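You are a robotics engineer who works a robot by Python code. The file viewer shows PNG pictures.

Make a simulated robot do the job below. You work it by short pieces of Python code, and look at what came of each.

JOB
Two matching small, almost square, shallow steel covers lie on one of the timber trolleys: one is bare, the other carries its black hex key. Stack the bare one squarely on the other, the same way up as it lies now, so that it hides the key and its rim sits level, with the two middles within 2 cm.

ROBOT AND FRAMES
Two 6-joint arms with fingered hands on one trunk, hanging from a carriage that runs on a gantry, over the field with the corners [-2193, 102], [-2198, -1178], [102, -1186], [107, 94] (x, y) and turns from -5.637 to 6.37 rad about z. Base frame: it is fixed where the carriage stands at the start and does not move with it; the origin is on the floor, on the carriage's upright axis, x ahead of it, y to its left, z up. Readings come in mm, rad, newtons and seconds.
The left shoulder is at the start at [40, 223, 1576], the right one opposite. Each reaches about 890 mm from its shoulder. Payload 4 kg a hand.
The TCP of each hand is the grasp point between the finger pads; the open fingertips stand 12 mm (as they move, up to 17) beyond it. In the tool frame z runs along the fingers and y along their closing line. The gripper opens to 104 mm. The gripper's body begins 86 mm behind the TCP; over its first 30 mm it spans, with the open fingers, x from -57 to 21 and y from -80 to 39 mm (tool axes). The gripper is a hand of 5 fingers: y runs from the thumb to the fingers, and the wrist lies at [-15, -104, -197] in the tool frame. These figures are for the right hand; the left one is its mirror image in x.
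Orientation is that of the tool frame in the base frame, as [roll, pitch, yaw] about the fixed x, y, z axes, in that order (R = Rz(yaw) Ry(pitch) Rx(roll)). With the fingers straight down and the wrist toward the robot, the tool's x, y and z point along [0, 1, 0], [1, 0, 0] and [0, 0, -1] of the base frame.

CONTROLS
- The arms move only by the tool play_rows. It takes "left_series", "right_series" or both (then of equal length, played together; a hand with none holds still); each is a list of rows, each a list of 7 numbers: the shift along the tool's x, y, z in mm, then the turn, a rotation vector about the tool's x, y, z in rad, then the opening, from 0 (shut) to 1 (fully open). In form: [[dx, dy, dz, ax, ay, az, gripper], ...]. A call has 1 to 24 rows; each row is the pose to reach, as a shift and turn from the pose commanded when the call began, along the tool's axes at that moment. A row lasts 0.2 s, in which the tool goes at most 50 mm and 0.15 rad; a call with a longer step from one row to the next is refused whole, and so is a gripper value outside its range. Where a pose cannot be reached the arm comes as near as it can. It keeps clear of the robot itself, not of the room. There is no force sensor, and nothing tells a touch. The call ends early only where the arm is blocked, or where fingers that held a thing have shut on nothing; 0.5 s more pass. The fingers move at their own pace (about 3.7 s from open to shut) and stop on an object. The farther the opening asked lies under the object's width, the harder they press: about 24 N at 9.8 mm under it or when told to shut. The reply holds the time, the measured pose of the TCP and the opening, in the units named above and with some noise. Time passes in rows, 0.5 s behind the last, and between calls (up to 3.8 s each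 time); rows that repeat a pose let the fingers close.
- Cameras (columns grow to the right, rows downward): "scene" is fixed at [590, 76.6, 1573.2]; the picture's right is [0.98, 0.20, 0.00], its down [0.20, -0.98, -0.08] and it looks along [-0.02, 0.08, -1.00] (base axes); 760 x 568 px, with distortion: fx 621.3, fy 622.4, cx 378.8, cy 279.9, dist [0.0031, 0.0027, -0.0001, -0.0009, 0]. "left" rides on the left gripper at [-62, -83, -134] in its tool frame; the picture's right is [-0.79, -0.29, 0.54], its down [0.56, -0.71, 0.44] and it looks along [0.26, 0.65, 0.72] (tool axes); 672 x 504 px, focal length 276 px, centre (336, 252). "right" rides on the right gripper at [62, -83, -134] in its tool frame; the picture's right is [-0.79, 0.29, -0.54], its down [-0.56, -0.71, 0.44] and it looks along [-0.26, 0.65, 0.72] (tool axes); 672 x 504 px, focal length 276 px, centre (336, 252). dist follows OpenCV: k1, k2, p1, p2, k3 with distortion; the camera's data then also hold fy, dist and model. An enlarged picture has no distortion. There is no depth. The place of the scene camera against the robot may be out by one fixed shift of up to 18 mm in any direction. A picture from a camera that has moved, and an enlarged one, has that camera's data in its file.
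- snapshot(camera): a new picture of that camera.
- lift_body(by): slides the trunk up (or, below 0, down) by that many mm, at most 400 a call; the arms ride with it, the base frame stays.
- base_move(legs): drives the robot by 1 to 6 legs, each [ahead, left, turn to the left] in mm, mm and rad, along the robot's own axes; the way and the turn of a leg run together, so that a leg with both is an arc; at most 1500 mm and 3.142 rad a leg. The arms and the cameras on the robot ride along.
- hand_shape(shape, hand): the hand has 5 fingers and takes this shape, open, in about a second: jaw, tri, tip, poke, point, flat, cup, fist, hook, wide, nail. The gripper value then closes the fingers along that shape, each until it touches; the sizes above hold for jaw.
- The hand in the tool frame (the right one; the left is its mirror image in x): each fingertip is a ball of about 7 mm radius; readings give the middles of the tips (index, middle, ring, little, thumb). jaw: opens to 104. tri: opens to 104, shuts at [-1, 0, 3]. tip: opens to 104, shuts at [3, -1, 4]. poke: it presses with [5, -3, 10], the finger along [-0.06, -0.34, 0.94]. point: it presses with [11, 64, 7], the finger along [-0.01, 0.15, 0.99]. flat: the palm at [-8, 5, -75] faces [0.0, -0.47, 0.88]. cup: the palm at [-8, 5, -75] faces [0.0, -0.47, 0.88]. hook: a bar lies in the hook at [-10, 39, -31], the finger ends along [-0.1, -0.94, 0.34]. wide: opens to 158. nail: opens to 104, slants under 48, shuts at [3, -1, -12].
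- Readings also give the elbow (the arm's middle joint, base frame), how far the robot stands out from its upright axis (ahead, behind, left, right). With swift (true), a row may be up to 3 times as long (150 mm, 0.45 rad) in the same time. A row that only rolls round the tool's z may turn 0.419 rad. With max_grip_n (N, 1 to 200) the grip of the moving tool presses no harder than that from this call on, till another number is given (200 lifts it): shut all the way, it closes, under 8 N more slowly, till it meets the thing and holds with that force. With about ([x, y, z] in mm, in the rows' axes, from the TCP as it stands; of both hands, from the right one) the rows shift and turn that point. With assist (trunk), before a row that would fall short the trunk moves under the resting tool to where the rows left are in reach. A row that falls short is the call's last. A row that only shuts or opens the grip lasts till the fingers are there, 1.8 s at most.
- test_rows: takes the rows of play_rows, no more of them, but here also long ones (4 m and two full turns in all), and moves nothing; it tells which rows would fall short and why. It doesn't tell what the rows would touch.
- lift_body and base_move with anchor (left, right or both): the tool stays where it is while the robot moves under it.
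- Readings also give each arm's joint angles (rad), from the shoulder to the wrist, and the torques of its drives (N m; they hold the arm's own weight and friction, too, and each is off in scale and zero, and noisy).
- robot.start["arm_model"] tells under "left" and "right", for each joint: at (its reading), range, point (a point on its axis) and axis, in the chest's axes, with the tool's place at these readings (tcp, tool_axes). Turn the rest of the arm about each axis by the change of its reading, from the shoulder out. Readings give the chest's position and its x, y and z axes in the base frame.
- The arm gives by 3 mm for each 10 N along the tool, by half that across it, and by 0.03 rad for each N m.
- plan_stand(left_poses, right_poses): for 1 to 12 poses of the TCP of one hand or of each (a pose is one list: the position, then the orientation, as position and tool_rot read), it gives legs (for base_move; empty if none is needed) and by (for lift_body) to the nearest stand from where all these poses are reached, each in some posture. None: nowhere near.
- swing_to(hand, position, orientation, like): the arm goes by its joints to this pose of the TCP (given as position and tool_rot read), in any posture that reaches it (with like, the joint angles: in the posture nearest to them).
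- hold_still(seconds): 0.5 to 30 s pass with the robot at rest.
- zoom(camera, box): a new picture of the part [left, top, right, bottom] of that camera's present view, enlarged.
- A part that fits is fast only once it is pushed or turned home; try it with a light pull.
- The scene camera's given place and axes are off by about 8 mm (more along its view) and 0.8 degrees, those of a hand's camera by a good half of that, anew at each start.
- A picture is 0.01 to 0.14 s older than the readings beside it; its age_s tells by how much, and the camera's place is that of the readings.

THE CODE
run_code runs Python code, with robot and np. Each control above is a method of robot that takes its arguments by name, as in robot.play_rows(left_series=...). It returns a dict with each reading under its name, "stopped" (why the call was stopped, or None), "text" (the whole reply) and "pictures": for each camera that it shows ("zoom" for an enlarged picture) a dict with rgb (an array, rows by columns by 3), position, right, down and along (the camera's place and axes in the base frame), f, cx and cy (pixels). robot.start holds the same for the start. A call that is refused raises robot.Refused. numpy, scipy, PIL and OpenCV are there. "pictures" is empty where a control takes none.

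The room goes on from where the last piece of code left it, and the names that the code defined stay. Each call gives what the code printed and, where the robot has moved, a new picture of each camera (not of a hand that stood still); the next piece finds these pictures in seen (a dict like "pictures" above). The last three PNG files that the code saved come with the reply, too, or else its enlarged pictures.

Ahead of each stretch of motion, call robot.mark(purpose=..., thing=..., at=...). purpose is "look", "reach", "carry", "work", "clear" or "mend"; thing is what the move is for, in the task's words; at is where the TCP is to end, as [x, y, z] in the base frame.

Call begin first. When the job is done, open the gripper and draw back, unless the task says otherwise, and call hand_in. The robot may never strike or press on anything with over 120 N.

Request:
begin()

```text
The code runs in /workdir/runs/start0.
clock: 0.0
left_position: [507.6, 361.0, 924.6]
left_tool_rot: [-3.142, 0.001, 1.571]
left_width: 103.3
left_shape: jaw
left_fingertips: [[-11.2, 58.3, 3.0], [10.1, 59.6, 3.9], [31.5, 59.4, -0.1], [54.6, 55.2, -17.9], [-0.3, -59.0, 1.5]]
left_joint angles: [0.166, 0.176, 0.0, 1.093, 0.271, -0.625, -0.138]
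left_joint torques: [11.67, 4.48, 0.23, 7.04, -0.75, 0.74, -0.03]
left_elbow: [125.2, 281.4, 1247.8]
right_position: [597.9, -107.7, 910.0]
right_tool_rot: [-3.141, -0.001, 1.57]
right_width: 103.8
right_shape: jaw
right_fingertips: [[11.3, 57.9, 3.6], [-10.6, 58.1, 4.5], [-31.4, 58.6, -0.7], [-54.2, 55.5, -17.6], [-0.1, -59.0, 2.1]]
right_joint angles: [0.735, -0.061, 0.0, 0.126, 2.861, 0.223, -2.861]
right_joint torques: [22.0, -1.97, 2.01, 6.81, 0.66, -0.69, -0.02]
right_elbow: [291.5, -201.2, 1341.2]
trunk travel left (down, up): [-749.0, 51.0]
robot x, y, heading: [-1.1, -1.8, 0.001]
stands out: [673.0, 94.0, 423.0, 282.0]
chest position: [0.2, -0.4, 1577.6]
chest axes: [[1.0, 0.0, 0.0], [0.0, 1.0, 0.0], [0.0, 0.0, 1.0]]
at 0 s; pictures: scene, right, left
```

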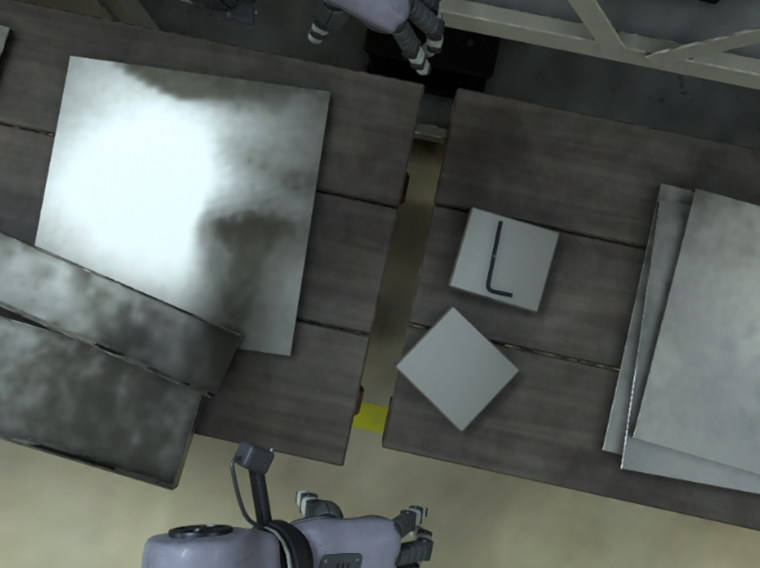

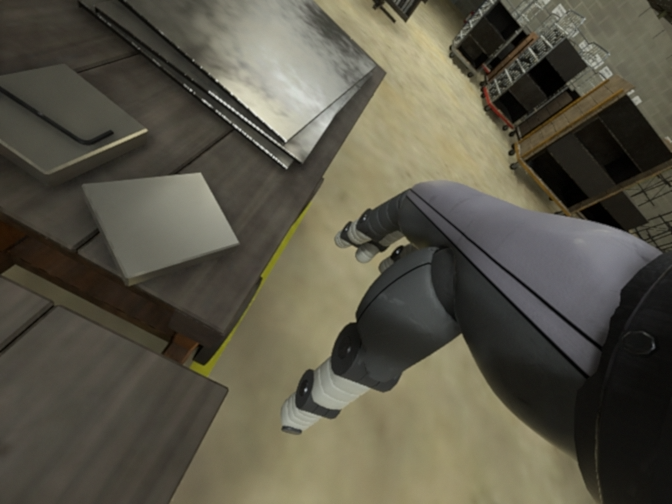

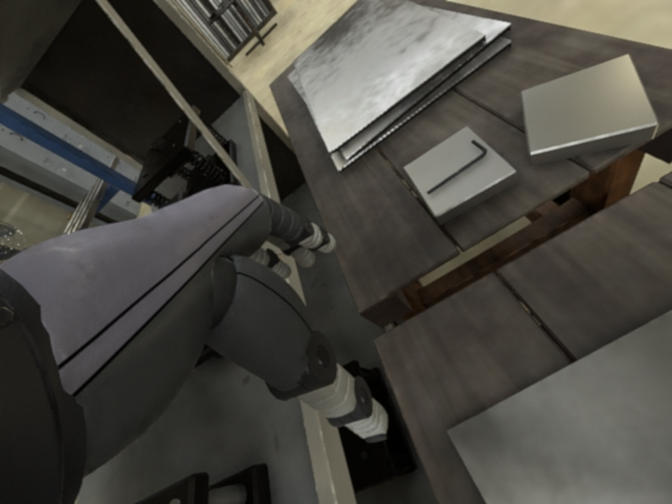

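```python
import numpy as np, cv2
from PIL import Image
print(robot.start.keys())
for k,v in robot.start['pictures'].items():
    print(k,{a:(b if a!='rgb' else b.shape) for a,b in v.items()})
print(robot.start['arm_model'])
z1=robot.zoom(camera='scene',box=[380,190,580,440])
z2=robot.zoom(camera='right',box=[0,40,260,300])
z3=robot.zoom(camera='left',box=[390,40,672,240])
for z in (z1,z2,z3):
    print(z['text']); print({a:(b if a!='rgb' else b.shape) for a,b in z['pictures']['zoom'].items()})
```

```text
dict_keys(['stopped', 'text', 'clock', 'left_position', 'left_tool_rot', 'left_width', 'left_shape', 'left_fingertips', 'left_joint angles', 'left_joint torques', 'left_elbow', 'right_position', 'right_tool_rot', 'right_width', 'right_shape', 'right_fingertips', 'right_joint angles', 'right_joint torques', 'right_elbow', 'trunk travel left (down, up)', 'robot x, y, heading', 'stands out', 'chest position', 'chest axes', 'pictures', 'arm_model'])
scene {'position': array([ 590. ,   76.6, 1573.2]), 'right': array([0.9795, 0.2014, 0.    ]), 'down': array([ 0.2008, -0.9765, -0.0781]), 'along': array([-0.0157,  0.0765, -0.9969]), 'f': 621.3, 'cx': 378.8, 'cy': 279.9, 'fy': 622.4, 'dist': array([ 0.0031,  0.0027, -0.0001, -0.0009,  0.    ]), 'model': 'radial', 'age_s': 0.083, 'rgb': (568, 760, 3)}
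right {'position': array([ 513.9,  -46.4, 1042.1]), 'right': array([ 0.2867, -0.7891,  0.5432]), 'down': array([-0.706 , -0.5573, -0.437 ]), 'along': array([ 0.6476, -0.2583, -0.717 ]), 'f': 275.5, 'cx': 336.0, 'cy': 252.0, 'age_s': 0.029, 'rgb': (504, 672, 3)}
left {'position': array([ 423.9,  297.3, 1057.3]), 'right': array([-0.2876, -0.7886, -0.5435]), 'down': array([-0.7058,  0.5581, -0.4363]), 'along': array([ 0.6474,  0.2582, -0.717 ]), 'f': 275.5, 'cx': 336.0, 'cy': 252.0, 'age_s': 0.044, 'rgb': (504, 672, 3)}
{'left': {'at': [0.1665, 0.17698, 0.0, 1.0931, 0.26983, -0.6243, -0.13788], 'range': [[-1.15192, 2.96706], [-0.40143, 2.56563], [0.0, 0.0], [0.03491, 2.51327], [-2.86234, 2.86234], [-2.00713, 2.00713], [-3.00197, 3.00197]], 'point': [[40.0, 152.3, 0.0], [40.0, 223.0, 0.0], [56.8, 241.2, -100.2], [126.0, 283.6, -329.0], [210.6, 296.3, -387.0], [403.4, 375.3, -455.0], [436.5, 375.3, -498.9]], 'axis': [[0.0, -1.0, 0.0], [0.9862, 0.0, 0.1657], [0.0, 0.0, 0.0], [0.0292, -0.9844, -0.1736], [-0.9508, -0.0809, 0.2991], [0.1104, -0.9904, 0.0828], [-0.6021, -0.0004, 0.7984]], 'slides': [False, False, False, False, False, False, False], 'tcp': [507.9, 360.3, -652.2], 'tool_axes': [[-0.0007, 1.0, -0.0001], [1.0, 0.0007, 0.0004], [0.0004, -0.0001, -1.0]]}, 'right': {'at': [0.73409, -0.06161, 0.0, 0.12636, 2.8599, 0.22323, -2.86112], 'range': [[-1.15192, 2.96706], [-0.40143, 2.56563], [0.0, 0.0], [0.03491, 2.51327], [-2.86234, 2.86234], [-2.00713, 2.00713], [-3.00197, 3.00197]], 'point': [[40.0, -152.4, 0.0], [40.0, -223.0, 0.0], [109.0, -216.6, -76.5], [292.5, -201.8, -234.7], [347.6, -195.5, -322.0], [492.7, -122.6, -469.1], [525.8, -122.6, -513.0]], 'axis': [[0.0, -1.0, 0.0], [-0.7425, 0.0, -0.6698], [0.0, 0.0, 0.0], [0.0412, -0.9981, -0.0457], [0.7568, 0.061, -0.6508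], [-0.2209, 0.9609, -0.1668], [0.6018, -0.0002, -0.7986]], 'slides': [False, False, False, False, False, False, False], 'tcp': [597.2, -107.7, -666.4], 'tool_axes': [[0.0001, 1.0, -0.0002], [1.0, -0.0001, 0.0], [0.0, -0.0002, -1.0]]}}
2.28 times; it has an f, cx and cy of its own
{'position': array([ 590. ,   76.6, 1573.2]), 'right': array([0.9795, 0.2014, 0.    ]), 'down': array([ 0.2008, -0.9765, -0.0781]), 'along': array([-0.0157,  0.0765, -0.9969]), 'f': 1414.9, 'cx': 149.3, 'cy': 204.2, 'age_s': 0.083, 'rgb': (568, 760, 3)}
1.94 times; it has an f, cx and cy of its own
{'position': array([ 513.9,  -46.4, 1042.1]), 'right': array([ 0.2867, -0.7891,  0.5432]), 'down': array([-0.706 , -0.5573, -0.437 ]), 'along': array([ 0.6476, -0.2583, -0.717 ]), 'f': 534.0, 'cx': 651.3, 'cy': 411.0, 'age_s': 0.029, 'rgb': (504, 672, 3)}
2.38 times; it has an f, cx and cy of its own
{'position': array([ 423.9,  297.3, 1057.3]), 'right': array([-0.2876, -0.7886, -0.5435]), 'down': array([-0.7058,  0.5581, -0.4363]), 'along': array([ 0.6474,  0.2582, -0.717 ]), 'f': 656.4, 'cx': -128.7, 'cy': 518.9, 'age_s': 0.044, 'rgb': (504, 672, 3)}
at 0 s; pictures: 002_zoom.png, 003_zoom.png, 004_zoom.png
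```

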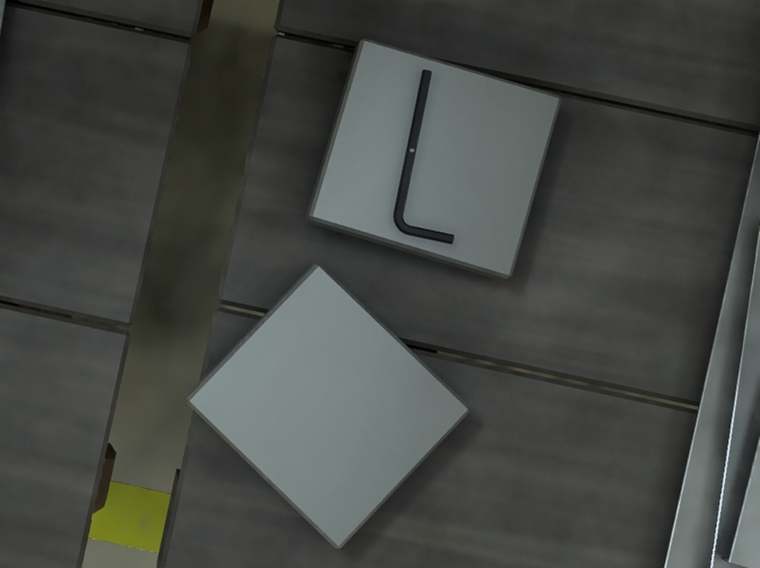

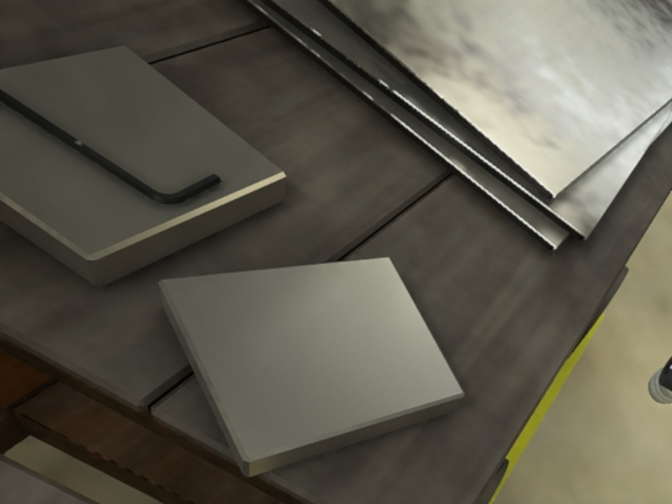

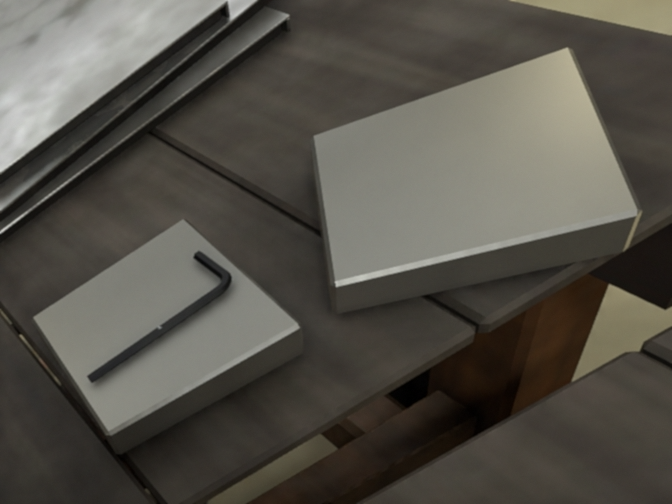

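```python
Z1,Z2,Z3=[z['pictures']['zoom'] for z in (z1,z2,z3)]
def ray(c,u,v):
    d=np.array(c['along'])+np.array(c['right'])*(u-c['cx'])/c['f']+np.array(c['down'])*(v-c['cy'])/c.get('fy',c['f'])
    return np.array(c['position'],float),d/np.linalg.norm(d)
def tri(obs):
    A=np.zeros((3,3));b=np.zeros(3);R=[]
    for c,u,v in obs:
        p,d=ray(c,u,v);M=np.eye(3)-np.outer(d,d);A+=M;b+=M@p;R.append((p,M))
    x=np.linalg.solve(A,b)
    return x,[round(float(np.linalg.norm(M@(x-p))),1) for p,M in R]
def proj(c,x):
    d=np.array(x)-c['position'];z=d@c['along']
    return np.array([c['cx']+c['f']*(d@c['right'])/z,c['cy']+c.get('fy',c['f'])*(d@c['down'])/z])
def onz(c,u,v,z):
    p,d=ray(c,u,v);return p+d*(z-p[2])/d[2]
np.set_printoptions(precision=1,suppress=True)
obs={'B0':[(Z1,316,264),(Z2,160,281),(Z3,334,284)],
'B1':[(Z1,468,410),(Z2,388,258),(Z3,314,136)],
'B2':[(Z1,339,549),(Z2,464,394),(Z3,570,48)],
'B3':[(Z1,187,402),(Z2,246,465),(Z3,640,212)],
'K0':[(Z1,362,40),(Z3,109,436)],
'K1':[(Z1,561,97),(Z2,124,46),(Z3,34,318)],
'K2':[(Z1,511,278),(Z2,285,174),(Z3,184,220)],
'K3':[(Z1,308,218),(Z2,92,258),(Z3,300,328)]}
P={}
for k,o in obs.items():
    x,r=tri(o);P[k]=x;print(k,x,r, tri(o[1:]) if len(o)==3 else '')
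for s in 'BK':
    print(s,[round(np.linalg.norm(P[f'{s}{i}']-P[f'{s}{(i+1)%4}']),1) for i in range(4)])
```

```text
B0 [675.6 124.8 723. ] [6.6, 3.0, 5.9] (array([669.3, 123.6, 727.9]), [1.7, 1.7])
B1 [780.9  58.4 720.9] [6.9, 4.4, 7.0] (array([770. ,  58.9, 728.3]), [2.0, 2.0])
B2 [721.6 -37.  718.8] [6.7, 3.9, 6.9] (array([712.3, -34.1, 726.4]), [2.3, 2.3])
B3 [615.3  29.4 720.8] [7.3, 3.8, 5.1] (array([609.7,  30. , 725.6]), [0.9, 0.9])
K0 [681.4 262.9 712.8] [5.9, 5.9] 
K1 [801.3 252.8 721.2] [7.6, 4.7, 7.9] (array([789.2, 247.9, 728.8]), [2.0, 2.0])
K2 [791.7 140.5 719.6] [7.4, 4.8, 7.3] (array([780.2, 139. , 727.1]), [2.0, 2.0])
K3 [666.1 151.5 721.6] [6.1, 2.8, 6.5] (array([660.4, 150.3, 726.1]), [2.9, 2.9])
B [np.float64(124.5), np.float64(112.3), np.float64(125.3), np.float64(112.8)]
K [np.float64(120.6), np.float64(112.7), np.float64(126.0), np.float64(112.8)]
at 0 s; pictures: none, as the robot has not moved
```

```python
from scipy.spatial.transform import Rotation as Ro
def pose(p,ang): return [*map(float,p),np.pi,0.0,float(np.radians(ang+90))]
for name,kw in {'R short':dict(right_poses=[pose([690,45,720],57.5),pose([690,45,800],57.5),pose([725,199,800],85),pose([725,199,740],85)]),
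 'R long':dict(right_poses=[pose([690,45,720],-32.5),pose([690,45,800],-32.5),pose([725,199,800],-5),pose([725,199,740],-5)]),
 'L long':dict(left_poses=[pose([690,45,720],-32.5),pose([690,45,800],-32.5),pose([725,199,800],-5),pose([725,199,740],-5)]),
 'L short':dict(left_poses=[pose([690,45,720],57.5),pose([690,45,800],57.5),pose([725,199,800],85),pose([725,199,740],85)]),
 'L short2':dict(left_poses=[pose([690,45,720],-122.5),pose([690,45,800],-122.5),pose([725,199,800],-95),pose([725,199,740],-95)])}.items():
    try:
        r=robot.plan_stand(**kw);print(name,r['text'])
    except Exception as e: print(name,e)
ZL_B=robot.zoom(camera='left',box=[510,48,670,168])['pictures']['zoom']
ZL_K=robot.zoom(camera='left',box=[390,122,530,227])['pictures']['zoom']
ZR_B=robot.zoom(camera='right',box=[70,160,250,295])['pictures']['zoom']
```

```text
R short legs: [[106.7, 75.9, 0.0], [0.0, 0.0, 0.524]]
by: -500.0
R long legs: [[106.7, 75.9, 0.0], [0.0, 0.0, 0.524]]
by: -400.0
L long legs: [[106.2, -74.1, 0.0]]
by: -400.0
L short legs: [[106.2, -74.1, 0.0], [0.0, 0.0, -0.262]]
by: -400.0
L short2 legs: [[106.4, 0.9, 0.0], [0.0, 0.0, -0.524]]
by: -500.0
at 0 s; pictures: scene, 010_zoom.png, 011_zoom.png, 012_zoom.png
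```

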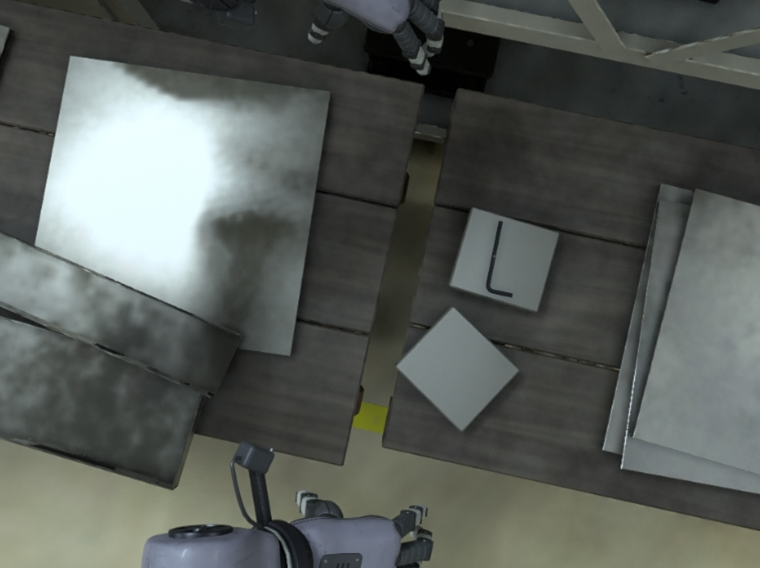

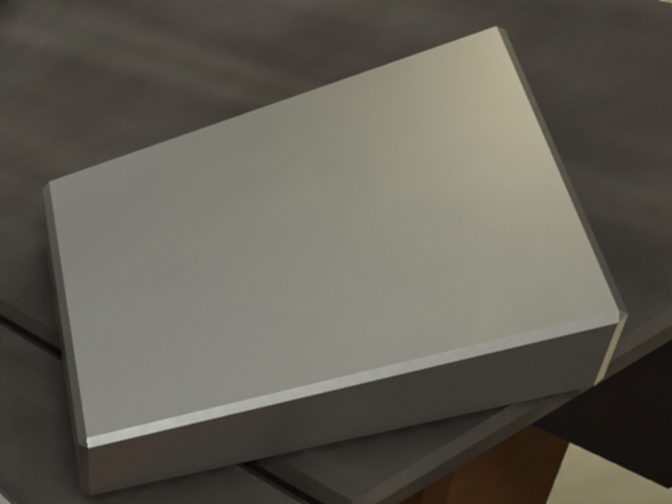

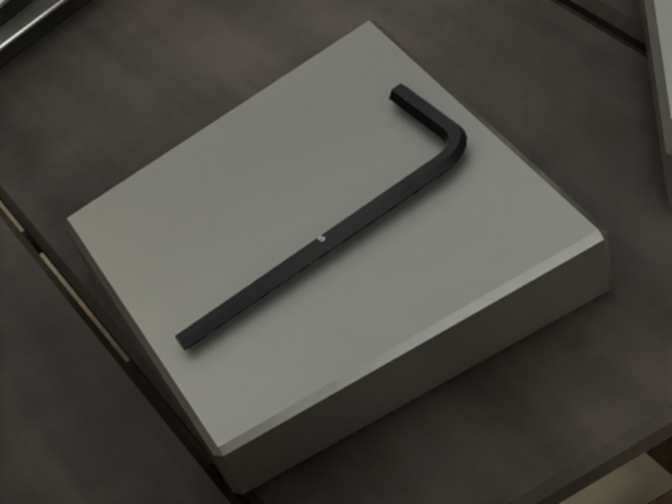

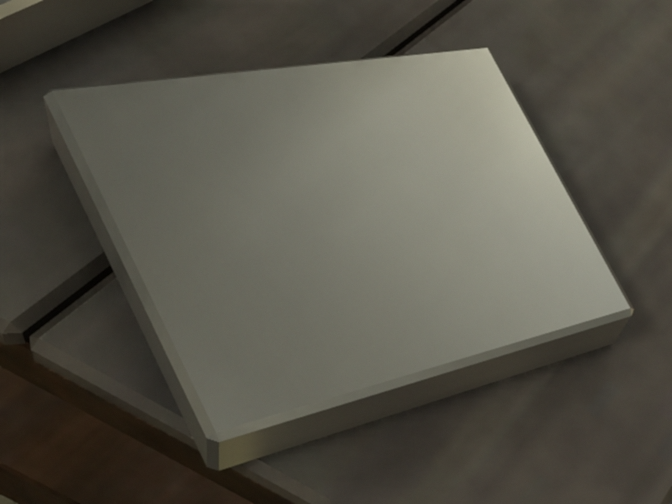

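```python
ZR_K=robot.zoom(camera='right',box=[0,58,176,190])['pictures']['zoom']
ZS_B=robot.zoom(camera='scene',box=[368,300,548,435])['pictures']['zoom']
ZS_K=robot.zoom(camera='scene',box=[424,200,584,320])['pictures']['zoom']
```

```text
at 0 s; pictures: 014_zoom.png, 015_zoom.png, 016_zoom.png
```

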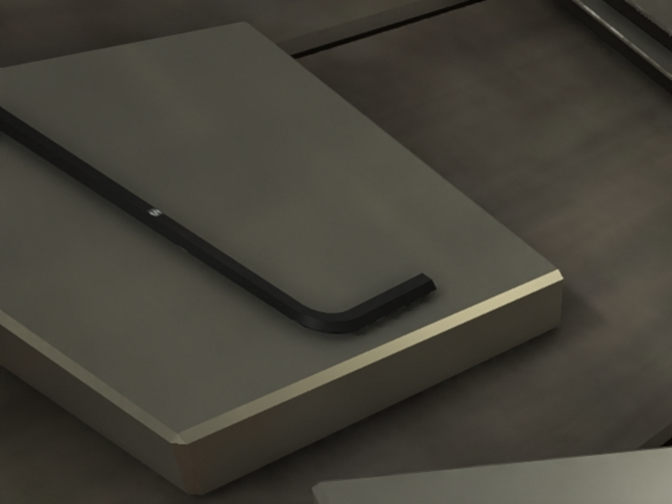

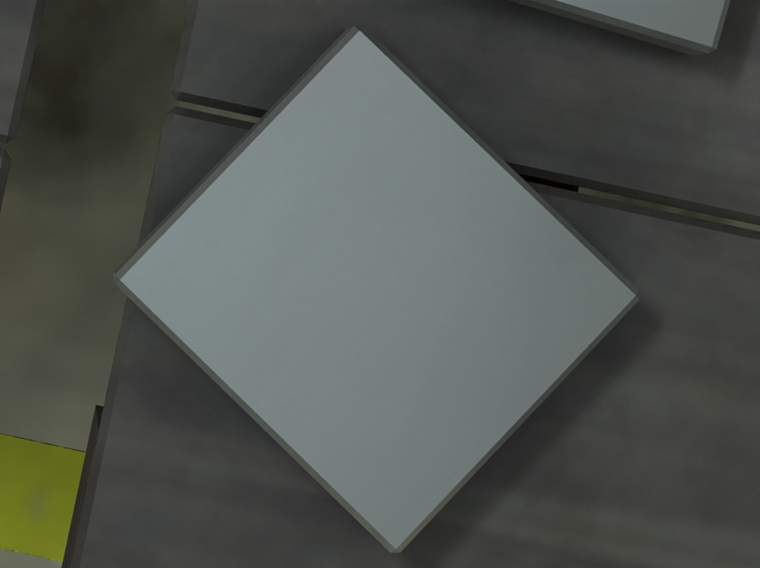

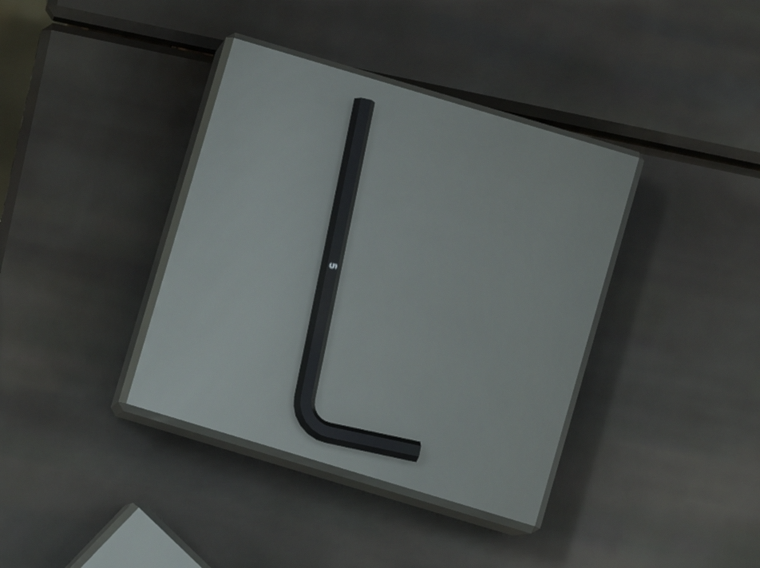

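```python
S0=robot.start
def TR(s,h): return np.array(s[h+'_position'],float),Ro.from_euler('xyz',s[h+'_tool_rot']).as_matrix()
def draw(c,pts=(),lines=(),name=None,circ=(),gain=1.0):
    im=np.ascontiguousarray(np.clip(c['rgb'].astype(float)*gain,0,255).astype(np.uint8))
    for x in pts:
        u=proj(c,x);cv2.circle(im,(int(u[0]*16),int(u[1]*16)),32,(255,0,0),-1,cv2.LINE_AA,4)
    for x,r in circ:
        d=np.array(x)-c['position'];d/=np.linalg.norm(d);a=np.cross(d,[0.3,0.5,0.1]);a/=np.linalg.norm(a);b=np.cross(d,a)
        q=np.array([proj(c,x+r*(a*np.cos(t)+b*np.sin(t))) for t in np.linspace(0,2*np.pi,40)])
        cv2.polylines(im,[(q*16).astype(np.int32)],True,(255,0,0),1,cv2.LINE_AA,4)
    for a,b,col in lines:
        u=proj(c,a);v=proj(c,b);cv2.line(im,(int(u[0]*16),int(u[1]*16)),(int(v[0]*16),int(v[1]*16)),col,1,cv2.LINE_AA,4)
    if name: Image.fromarray(im).save(name)
    return im
def tips(s,h):
    p,R=TR(s,h);return [p+R@np.array(t) for t in s[h+'_fingertips']]
ZR_F=robot.zoom(camera='right',box=[200,200,520,440])['pictures']['zoom']
ZL_F=robot.zoom(camera='left',box=[180,210,500,450])['pictures']['zoom']
ZS_F=robot.zoom(camera='scene',box=[280,448,440,568])['pictures']['zoom']
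draw(ZR_F,circ=[(t,7) for t in tips(S0,'right')],name='a.png')
draw(ZL_F,circ=[(t,7) for t in tips(S0,'left')],name='b.png')
draw(ZS_F,circ=[(t,7) for t in tips(S0,'right')],name='c.png');
```

```text
at 0 s; pictures: a.png, b.png, c.png
```

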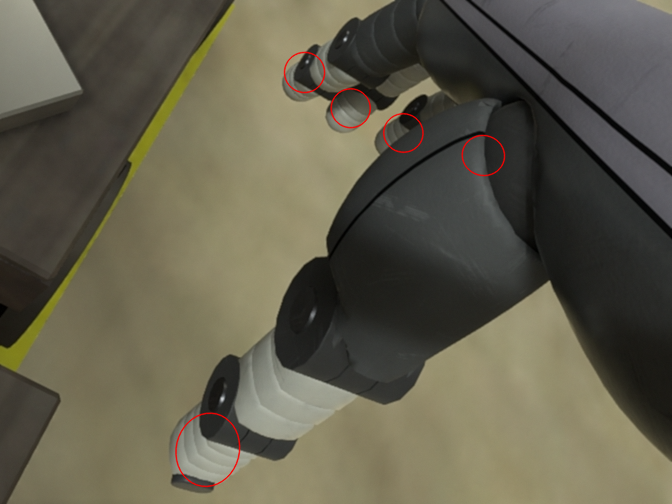

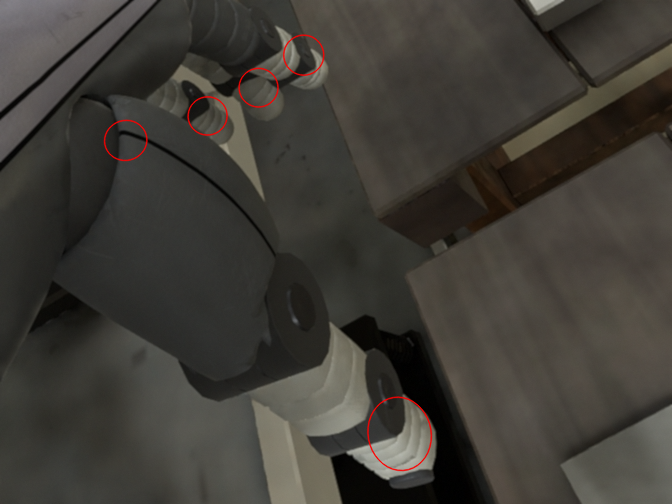

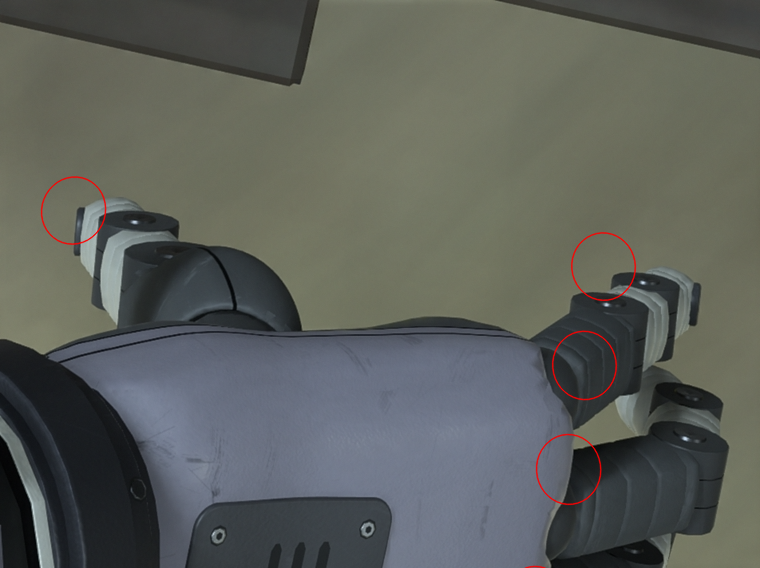

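```python
from scipy.optimize import least_squares
def corr(c,d):
    R=Ro.from_rotvec(d[3:6]).as_matrix();o=dict(c)
    o['position']=np.array(c['position'])+d[:3]
    for k in('right','down','along'):o[k]=R@np.array(c[k])
    return o
SG={0:(-1,1),1:(1,1),2:(1,-1),3:(-1,-1)}
def corner(cx,cy,z,th,L,W,i):
    s=SG[i];c,sn=np.cos(th),np.sin(th)
    return np.array([cx+c*s[0]*L/2-sn*s[1]*W/2,cy+sn*s[0]*L/2+c*s[1]*W/2,z])
O=[('s',ZS_B,'B',0,358,31),('s',ZS_B,'B',1,635,296),('s',ZS_B,'B',2,395,547),('s',ZS_B,'B',3,121,280),
('s',ZS_K,'K',0,235,39),('s',ZS_K,'K',1,639,158),('s',ZS_K,'K',2,535,526),('s',ZS_K,'K',3,126,403),
('l',ZL_B,'B',1,50,183),('l',ZL_B,'B',2,496,27),('l',ZL_B,'B',3,617,313),('l',ZL_B,'B',0,86,437),
('l',ZL_K,'K',1,68,218),('l',ZL_K,'K',2,369,21),('l',ZL_K,'K',3,598,230),('l',ZL_K,'K',0,219,447),
('r',ZR_B,'B',0,57,92),('r',ZR_B,'B',1,487,48),('r',ZR_B,'B',2,628,308),('r',ZR_B,'B',3,217,432),
('r',ZR_K,'K',1,245,23),('r',ZR_K,'K',2,557,269),('r',ZR_K,'K',3,180,433)]
tr=tips(S0,'right');tl=tips(S0,'left');SC0=S0['pictures']['scene']
def res(x):
    D={'s':x[0:6],'l':x[6:12],'r':x[12:18]};z,L,W=x[18:21];C={'B':x[21:24],'K':x[24:27]};r=[]
    for cam,c,ob,i,u,v in O:
        r+=list((proj(corr(c,D[cam]),corner(C[ob][0],C[ob][1],z,C[ob][2],L,W,i))-[u,v])/1.2)
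    r+=list((proj(corr(ZS_F,D['s']),tr[4])-[111,231])/10)+list((proj(corr(ZS_F,D['s']),tr[0])-[660,301])/10)
    r+=list((proj(corr(SC0,D['s']),tl[4])-[316,35])/2.5)+list((proj(corr(SC0,D['s']),tl[0])-[423,68])/2.5)
    r+=list(D['s'][:3]/10)+list(D['s'][3:]/0.009)
    for k in 'lr': r+=list(D[k][:3]/3)+list(D[k][3:]/0.005)
    return np.array(r)
x0=np.r_[np.zeros(18),727,118,106,690,45,np.radians(-32.5),725,199,np.radians(-5)]
sol=least_squares(res,x0,x_scale='jac');X=sol.x
cov=np.linalg.inv(sol.jac.T@sol.jac);sd=np.sqrt(np.diag(cov))
np.set_printoptions(precision=3,suppress=True,linewidth=160)
print(sol.cost*2,len(sol.fun));print(X[:18].reshape(3,6));print(X[18:],np.degrees(X[[23,26]]));print(sd[18:]);print(np.round(sol.fun,1))
D={'s':X[0:6],'l':X[6:12],'r':X[12:18]}
def boxlines(c,R,L,W,H,ch=2.0,col=(255,0,0)):
    ls=[]
    t=[c+R@np.array([SG[i][0]*L/2,SG[i][1]*W/2,0]) for i in range(4)]
    m=[c+R@np.array([SG[i][0]*(L/2+ch),SG[i][1]*(W/2+ch),-ch]) for i in range(4)]
    b=[c+R@np.array([SG[i][0]*(L/2+ch),SG[i][1]*(W/2+ch),-H]) for i in range(4)]
    for i in range(4):
        j=(i+1)%4
        for q in (t,m,b):
            ls+=[(q[i]+(q[j]-q[i])*a,q[i]+(q[j]-q[i])*(a+.1),col) for a in (0,.3,.6,.9)]
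    return ls
Rz=lambda a:Ro.from_euler('z',a).as_matrix()
ls=boxlines(np.r_[X[21:23],X[18]],Rz(X[23]),X[19],X[20],22)+boxlines(np.r_[X[24:26],X[18]],Rz(X[26]),X[19],X[20],22)
draw(corr(ZL_K,D['l']),lines=ls,name='a.png',gain=1.6);draw(corr(ZR_K,D['r']),lines=ls,name='b.png',gain=1.6);draw(corr(ZL_B,D['l']),lines=ls,name='c.png',gain=1.6);
```

```text
27.89413351338469 72
[[ -6.833   0.102 -19.481  -0.003   0.008   0.004]
 [ -0.419   0.963   0.207  -0.008   0.      0.002]
 [ -2.53   -0.381   0.795  -0.002   0.004   0.003]]
[730.061 118.064 107.909 688.364  44.505  -0.564 721.883 198.444  -0.087] [-32.343  -4.99 ]
[3.666 0.83  0.731 1.837 1.274 0.003 2.014 1.47  0.003]
[ 1.3  0.1 -0.5 -0.2 -0.1  0.8 -0.5 -0.4 -0.2 -0.4 -0.4  0.1 -0.6 -0.2  1.   0.4  0.2 -1.   0.3  0.3 -0.7 -1.1  1.   1.1  0.1  0.2 -0.1  0.1 -0.6  0.4 -0.
  0.1 -1.6 -0.1 -0.1  0.6  0.7 -0.3  0.4 -0.9  0.2 -0.4  0.4  0.5  0.1  0.8  0.4  0.2  0.  -0.6 -0.8  0.2 -0.7 -0.1 -0.7  0.  -1.9 -0.4  0.9  0.4 -0.1  0.3
  0.1 -1.5  0.1  0.4 -0.8 -0.1  0.3 -0.5  0.7  0.6]
at 0 s; pictures: a.png, b.png, c.png
```

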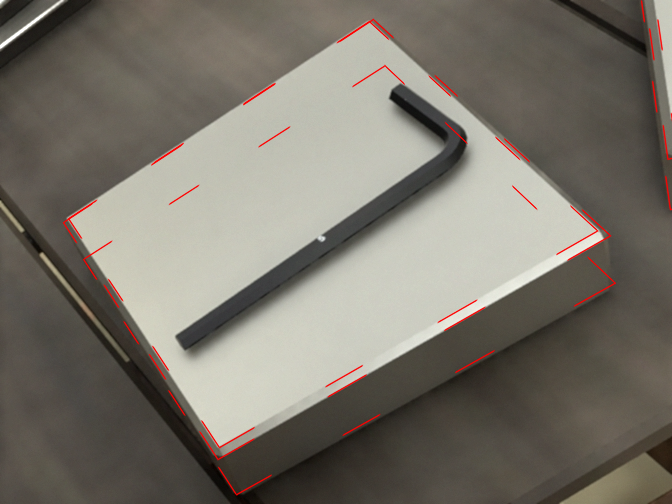

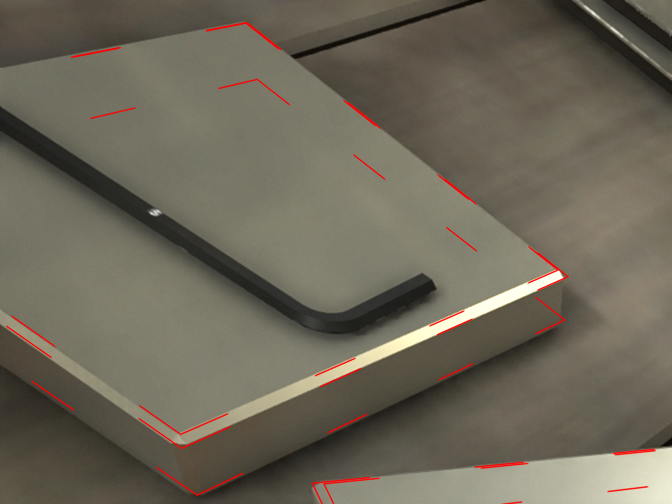

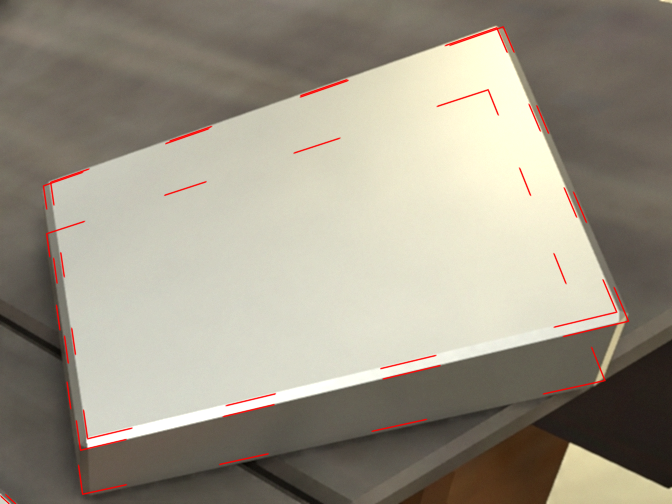

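```python
AM=S0['arm_model']
def fk(h,q):
    m=AM[h];R=np.eye(3);t=np.zeros(3);pts=[]
    for i in range(7):
        p=np.array(m['point'][i]);a=np.array(m['axis'][i]);pts.append(R@p+t)
        if np.linalg.norm(a)<.5: continue
        Ri=Ro.from_rotvec(a/np.linalg.norm(a)*(q[i]-m['at'][i])).as_matrix()
        t=R@(p-Ri@p)+t;R=R@Ri
    return R@np.array(m['tcp'])+t,R@np.array(m['tool_axes']).T,pts
idx=[0,1,3,4,5,6]
def ik(h,p,R,chest,hd,q0):
    Rc=Rz(hd);pc=Rc.T@(np.array(p)-chest);Rt=Rc.T@R;rg=np.array(AM[h]['range'])[idx]
    def f(x):
        q=np.zeros(7);q[idx]=x;a,b,_=fk(h,q)
        return np.r_[a-pc,300*Ro.from_matrix(b@Rt.T).as_rotvec()]
    s=least_squares(f,np.clip(np.array(q0)[idx],rg[:,0]+1e-4,rg[:,1]-1e-4),bounds=(rg[:,0],rg[:,1]),max_nfev=60)
    q=np.zeros(7);q[idx]=s.x
    return q,np.linalg.norm(s.fun),[Rc@x+chest for x in fk(h,q)[2]]
Rdown=lambda ang:Ro.from_euler('xyz',[np.pi,0,np.radians(ang+90)]).as_matrix()
np.set_printoptions(precision=2,suppress=True,linewidth=160)
C0=np.array([0,0,1577.])
def sim(h,seq,n=6):
    # seq of (p,ang,chest,hd)
    q=np.array(S0[h+'_joint angles']);prev=(np.array(S0[h+'_position']),0.,C0,0.)
    for s in seq:
        worst=0
        for t in np.linspace(0,1,n+1)[1:]:
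            cur=[np.array(a)*(1-t)+np.array(b)*t for a,b in zip(prev,s)]
            q,e,pts=ik(h,cur[0],Rdown(cur[1]),cur[2],cur[3],q);worst=max(worst,e)
        print(h,np.array(s[0]),s[1],'q',q,'err %.1f %.1f'%(e,worst),'elbow',pts[3].round());prev=s
pl=np.array(S0['left_position']);pr=np.array(S0['right_position'])
for sh in ([100,-74,-400],[100,-74,-330],[100,0,-350]):
    ch=C0+sh;print('---',sh)
    sim('left',[(pl,0,ch,0),([688,45,800],-32,ch,0),([688,45,720],-32,ch,0),([722,198,780],-5,ch,0),([722,198,742],-5,ch,0)])
    sim('right',[(pr,0,ch,0)])
    sim('left',[(pl,0,ch,0),([688,45,800],58,ch,0),([688,45,720],58,ch,0),([722,198,780],85,ch,0),([722,198,742],85,ch,0)])
```

```text
--- [100, -74, -400]
left [507.6 361.  924.6] 0 q [-0.18  1.35  0.    2.31  0.84 -1.18  0.81] err 43.2 43.2 elbow [ 157.  485. 1099.]
left [688  45 800] -32 q [ 0.46 -0.27  0.    1.62  0.06 -1.51 -0.5 ] err 0.0 0.0 elbow [313.  58. 892.]
left [688  45 720] -32 q [ 0.39 -0.23  0.    1.46  0.1  -1.29 -0.53] err 0.0 0.0 elbow [296.  69. 879.]
left [722 198 780] -5 q [ 0.47  0.03  0.    1.51  0.08 -1.34 -0.08] err 0.0 0.0 elbow [323. 158. 884.]
left [722 198 742] -5 q [ 0.44  0.03  0.    1.43  0.08 -1.23 -0.09] err 0.0 0.0 elbow [315. 158. 879.]
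right [ 597.9 -107.7  910. ] 0 q [ 1.48 -0.38  0.    0.03  2.81  1.35 -2.71] err 212.1 212.1 elbow [ 461. -170. 1178.]
left [507.6 361.  924.6] 0 q [-0.18  1.35  0.    2.31  0.84 -1.18  0.81] err 43.2 43.2 elbow [ 157.  485. 1099.]
left [688  45 800] 58 q [ 0.6  -0.4   0.    1.13 -0.87 -1.53  1.14] err 44.2 44.2 elbow [345.  15. 934.]
left [688  45 720] 58 q [ 0.53 -0.4   0.    0.96 -0.94 -1.35  1.32] err 24.1 41.5 elbow [326.  15. 919.]
left [722 198 780] 85 q [ 0.73 -0.19  0.    0.92 -0.79 -1.65  1.54] err 0.0 5.6 elbow [387.  85. 945.]
left [722 198 742] 85 q [ 0.72 -0.18  0.    0.81 -0.78 -1.57  1.62] err 0.0 0.0 elbow [386.  88. 942.]
--- [100, -74, -330]
left [507.6 361.  924.6] 0 q [-0.44  1.34  0.    2.24  0.62 -0.93  0.89] err 24.5 24.5 elbow [ 134.  484. 1164.]
left [688  45 800] -32 q [ 0.4  -0.24  0.    1.48  0.09 -1.32 -0.53] err 0.0 0.0 elbow [297.  68. 950.]
left [688  45 720] -32 q [ 0.38 -0.2   0.    1.26  0.14 -1.08 -0.57] err 0.0 0.0 elbow [293.  79. 945.]
left [722 198 780] -5 q [ 0.43  0.02  0.    1.35  0.08 -1.14 -0.1 ] err 0.0 0.0 elbow [310. 157. 947.]
left [722 198 742] -5 q [ 0.42  0.02  0.    1.24  0.09 -1.02 -0.11] err 0.0 0.0 elbow [309. 157. 946.]
right [ 597.9 -107.7  910. ] 0 q [ 1.33 -0.38  0.    0.03  2.72  1.18 -2.65] err 202.6 202.6 elbow [ 458. -171. 1199.]
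left [507.6 361.  924.6] 0 q [-0.44  1.34  0.    2.24  0.62 -0.93  0.89] err 24.5 24.5 elbow [ 134.  484. 1164.]
left [688  45 800] 58 q [ 0.54 -0.4   0.    0.99 -0.93 -1.37  1.29] err 27.2 27.2 elbow [328.  15. 990.]
left [688  45 720] 58 q [ 0.51 -0.4   0.    0.76 -1.03 -1.21  1.52] err 0.0 23.1 elbow [320.  15. 984.]
left [722 198 780] 85 q [ 0.73 -0.17  0.    0.69 -0.78 -1.48  1.69] err 0.0 0.0 elbow [ 388.   90. 1014.]
left [722 198 742] 85 q [ 0.76 -0.16  0.    0.5  -0.78 -1.37  1.8 ] err 0.0 0.0 elbow [ 397.   94. 1023.]
--- [100, 0, -350]
left [507.6 361.  924.6] 0 q [-0.22  0.94  0.    2.43  0.57 -1.37  0.68] err 0.0 0.0 elbow [ 126.  501. 1022.]
left [688  45 800] -32 q [ 0.43 -0.4   0.    1.43 -0.07 -1.3  -0.5 ] err 5.3 5.3 elbow [299.  89. 951.]
left [688  45 720] -32 q [ 0.4  -0.36  0.    1.23 -0.04 -1.06 -0.51] err 0.0 2.5 elbow [292. 101. 942.]
left [722 198 780] -5 q [ 0.43 -0.15  0.    1.39 -0.1  -1.18 -0.06] err 0.0 0.0 elbow [311. 172. 931.]
left [722 198 742] -5 q [ 0.42 -0.14  0.    1.29 -0.09 -1.06 -0.05] err 0.0 0.0 elbow [307. 176. 928.]
right [ 597.9 -107.7  910. ] 0 q [ 1.37 -0.21  0.    0.03  2.86  1.22 -2.86] err 228.4 228.4 elbow [ 476. -151. 1188.]
left [507.6 361.  924.6] 0 q [-0.22  0.94  0.    2.43  0.57 -1.37  0.68] err 0.0 0.0 elbow [ 126.  501. 1022.]
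left [688  45 800] 58 q [ 0.75 -0.4   0.    0.66 -0.83 -1.37  1.41] err 84.2 84.2 elbow [ 378.   89. 1016.]
left [688  45 720] 58 q [ 0.9  -0.4   0.    0.03 -0.99 -1.08  1.85] err 53.3 80.3 elbow [ 408.   89. 1055.]
left [722 198 780] 85 q [ 0.76 -0.29  0.    0.66 -0.85 -1.56  1.76] err 0.0 40.2 elbow [ 389.  124. 1009.]
left [722 198 742] 85 q [ 0.8  -0.28  0.    0.47 -0.84 -1.45  1.87] err 0.0 0.0 elbow [ 398.  129. 1017.]
at 0 s; pictures: none, as the robot has not moved
```

```python
SC=corr(SC0,D['s'])
for n,(u,v) in {'Rtrolley near corner':(383,446),'Rtrolley edge':(755,526),'Ltrolley corner':(343,464),'sheet corner':(176,488),'R far':(457,90),'plates':(604,451),'plates2':(661,184)}.items(): print(n,onz(SC,u,v,710))
sh=np.array([100,-80,-270]);ch=C0+sh
p1=pl+[100,-80,0]
sim('left',[(p1,0,C0+[100,-80,0],0),(p1,0,ch,0),([688,45,800],-32,ch,0),([688,45,720],-32,ch,0),([722,198,780],-5,ch,0),([722,198,742],-5,ch,0),([640,270,900],-5,ch,0)])
print('right tips',[t+sh for t in tr],'cam',S0['pictures']['right']['position']+sh)
```

```text
Rtrolley near corner [614.02 -77.41 710.  ]
Rtrolley edge [1113.92  -77.23  710.  ]
Ltrolley corner [ 566.7  -111.47  710.  ]
sheet corner [ 355.6  -188.14  710.  ]
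R far [615.2 420.2 710. ]
plates [902.91 -22.99 710.  ]
plates2 [915.17 347.01 710.  ]
left [607.6 281.  924.6] 0 q [ 0.17  0.18  0.    1.09  0.27 -0.62 -0.14] err 0.0 0.0 elbow [ 226.  204. 1248.]
left [607.6 281.  924.6] 0 q [ 0.14  0.37  0.    1.96  0.32 -1.43  0.14] err 0.0 0.0 elbow [213. 266. 993.]
left [688  45 800] -32 q [ 0.38 -0.2   0.    1.33  0.14 -1.15 -0.56] err 0.0 0.0 elbow [ 292.   75. 1005.]
left [688  45 720] -32 q [ 0.41 -0.17  0.    1.02  0.21 -0.88 -0.62] err 0.0 0.0 elbow [ 304.   86. 1009.]
left [722 198 780] -5 q [ 0.43  0.03  0.    1.16  0.11 -0.95 -0.12] err 0.0 0.0 elbow [ 311.  155. 1007.]
left [722 198 742] -5 q [ 0.45  0.03  0.    1.    0.11 -0.81 -0.14] err 0.0 0.0 elbow [ 318.  154. 1011.]
left [640 270 900] -5 q [ 0.22  0.3   0.    1.8   0.33 -1.36 -0.01] err 0.0 0.0 elbow [241. 244. 992.]
right tips [array([ 755.81, -176.44,  636.38]), array([ 755.99, -198.34,  635.45]), array([ 756.48, -219.15,  640.63]), array([ 753.37, -241.96,  657.51]), array([ 638.9 , -187.75,  637.93])] cam [ 613.9 -126.4  772.1]
at 0 s; pictures: none, as the robot has not moved
```

```python
robot.mark(purpose='reach',thing='the bare steel cover',at=[688,45,722])
r=robot.base_move(legs=[[100,-80,0]]);print(r['stopped'],r['robot x, y, heading'],r['left_position'],r['right_position'])
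if r['stopped'] is None and r['right_position'][1]<-170:
    r=robot.lift_body(by=-265,anchor='left');print(r['stopped'])
    r=robot.hand_shape(shape='wide',hand='left')
print(r['text']);S1=r
```

```text
None [96.7, -81.7, 0.001] [605.0, 277.5, 923.7] [693.8, -191.2, 909.9]
None
clock: 6.9
left_position: [605.2, 277.5, 923.8]
left_tool_rot: [3.141, -0.001, 1.568]
left_width: 153.6
left_shape: wide
left_fingertips: [[-13.9, 83.0, -16.4], [10.6, 84.9, -15.6], [33.8, 83.4, -16.7], [59.3, 76.7, -36.9], [0.2, -83.9, -14.1]]
left_joint angles: [0.131, 0.361, 0.0, 1.955, 0.316, -1.419, 0.134]
left_joint torques: [11.16, 6.52, 0.4, 7.42, -0.84, 0.82, 0.03]
left_elbow: [212.4, 257.9, 994.9]
right_position: [693.4, -192.2, 643.7]
right_tool_rot: [-3.141, 0.0, 1.568]
right_width: 103.8
right_shape: jaw
right_fingertips: [[11.3, 57.9, 3.6], [-10.6, 58.1, 4.5], [-31.4, 58.6, -0.7], [-54.2, 55.5, -17.6], [-0.1, -59.0, 2.1]]
right_joint angles: [0.735, -0.063, 0.0, 0.126, 2.857, 0.223, -2.859]
right_joint torques: [21.13, -3.28, 1.55, 6.62, 0.73, -0.67, -0.05]
right_elbow: [391.8, -284.1, 1073.5]
trunk travel left (down, up): [-484.0, 316.0]
robot x, y, heading: [97.2, -82.0, 0.001]
stands out: [673.0, 94.0, 428.0, 282.0]
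chest position: [97.6, -83.1, 1311.6]
chest axes: [[1.0, -0.0039, 0.0], [0.0039, 1.0, 0.0], [0.0, 0.0, 1.0]]
at 7 s; pictures: scene, right, left
```

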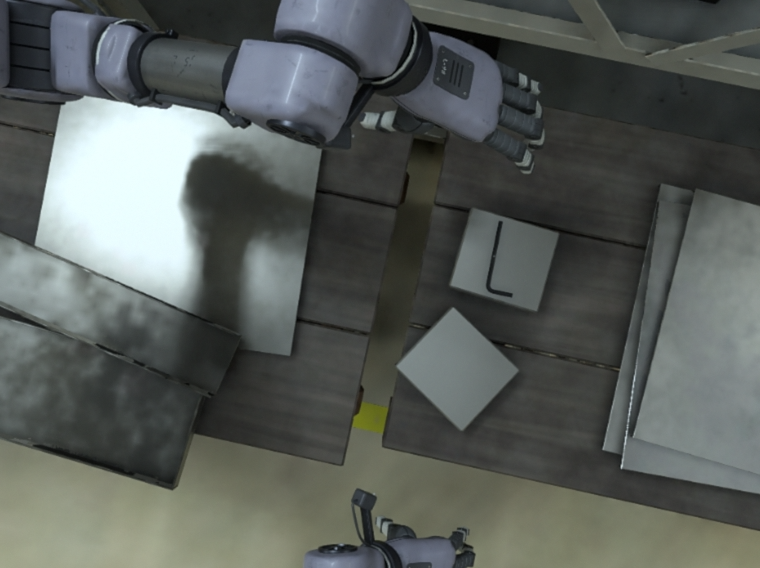

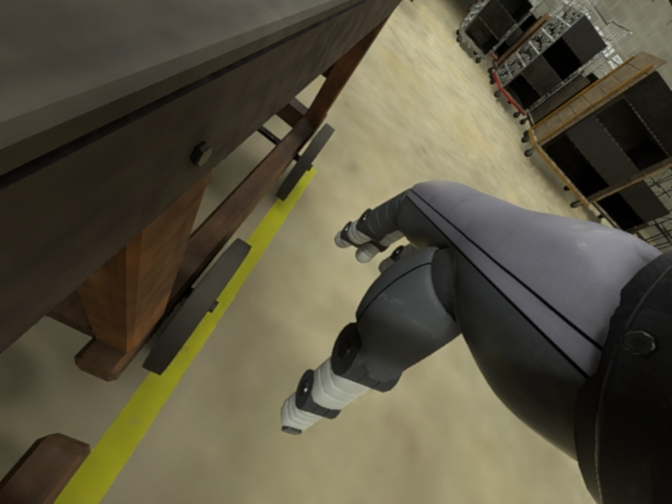

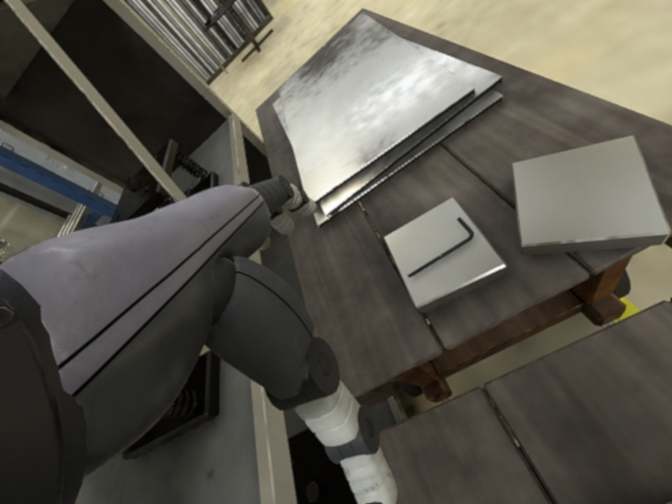

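```python
ZL1_B=robot.zoom(camera='left',box=[500,130,672,259])['pictures']['zoom']
ZL1_K=robot.zoom(camera='left',box=[366,194,530,317])['pictures']['zoom']
for c,ob in((ZL1_B,X[21:24]),(ZL1_K,X[24:27])):
    print([proj(corr(c,D['l']),corner(ob[0],ob[1],X[18],ob[2],X[19],X[20],i)) for i in range(4)])
```

```text
[array([ 95.43, 438.61]), array([ 59.56, 124.18]), array([527.24,  16.42]), array([663.86, 386.65])]
[array([215.06, 449.58]), array([ 85.14, 170.41]), array([363.36,   7.8 ]), array([573.54, 278.36])]
at 7 s; pictures: 024_zoom.png, 025_zoom.png
```

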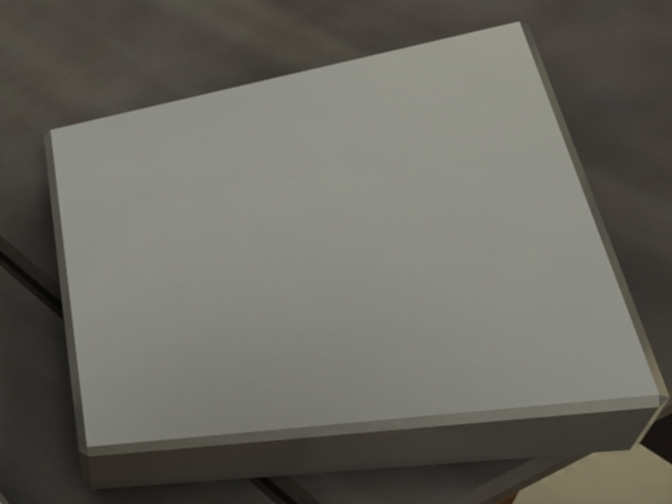

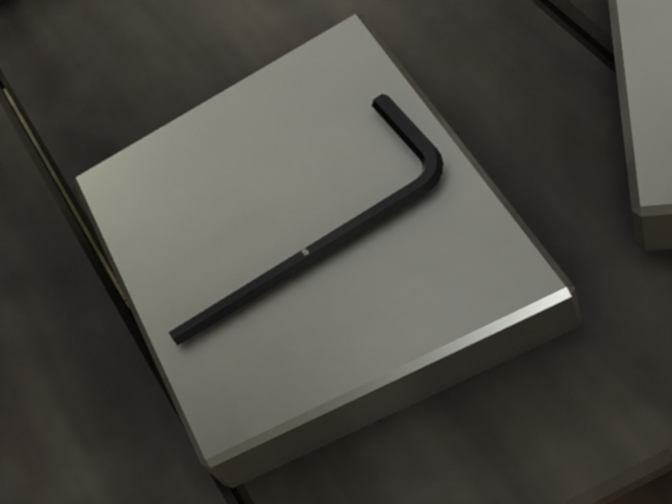

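```python
O1=[('B',0,87,446),('B',1,51,130),('B',2,520,22),('B',3,659,395)],[('K',0,207,459),('K',1,77,178),('K',2,355,15),('K',3,566,287)]
def rows_for(p0,R0,poses):
    return [[*map(float,R0.T@(np.array(p)-p0)),*map(float,Ro.from_matrix(R0.T@R).as_rotvec()),float(g)] for p,R,g in poses]
def ease(n): t=np.linspace(0,1,n+1)[1:];return t*t*(3-2*t)
def line(p0,R0,g0,p1,R1,g1,n):
    rv=Ro.from_matrix(R0.T@R1).as_rotvec()
    return [(p0+(np.array(p1)-p0)*s,R0@Ro.from_rotvec(rv*s).as_matrix(),g0+(g1-g0)*s) for s in ease(n)]
def show(r):
    print('stopped',r['stopped'])
    for k in('clock','left_position','left_tool_rot','left_width','left_fingertips','left_joint angles','left_joint torques','chest position','right_position'):print(k,r[k])
cp,cR=TR(S1,'left')
tR=Rdown(-32.3);tp=np.array([688.4,44.5,775])+tR@[3,0,0]
rows=rows_for(cp,cR,line(cp,cR,1,tp,tR,0.91,11))
t=robot.test_rows(left_series=rows);print(t['text'])
```

```text
every row is in reach
left fingertips at the last pose, as now bent (base frame): [[754.0, -10.0, 791.0], [767.0, 9.0, 790.0], [779.0, 30.0, 792.0], [787.0, 56.0, 812.0], [619.0, 91.0, 789.0]]
at 7 s; pictures: scene
```

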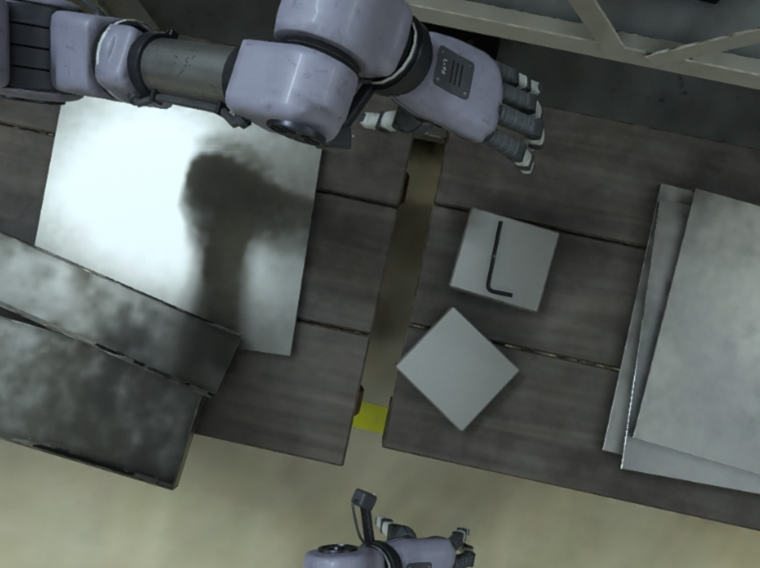

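```python
tp=np.array([688.4,44.5,770])-tR@[2,0,0]
robot.mark(purpose='reach',thing='the bare steel cover',at=[687,43,718])
r=robot.play_rows(left_series=rows_for(cp,cR,line(cp,cR,1,tp,tR,0.91,11)));cp,cR=tp,tR;show(r);S2=r
```

```text
stopped None
clock 9.6
left_position [687.7, 42.7, 770.8]
left_tool_rot [-3.136, 0.002, 1.01]
left_width 143.7
left_fingertips [[-12.8, 78.0, -11.0], [10.0, 78.2, -9.8], [33.5, 79.1, -12.4], [59.5, 70.5, -32.5], [0.0, -79.1, -11.1]]
left_joint angles [0.393, -0.183, 0.0, 1.199, 0.164, -1.04, -0.576]
left_joint torques [15.9, -3.57, 0.38, 8.24, -0.35, 0.68, 0.12]
chest position [97.5, -83.1, 1311.6]
right_position [693.1, -192.2, 643.4]
at 10 s; pictures: scene, left
```

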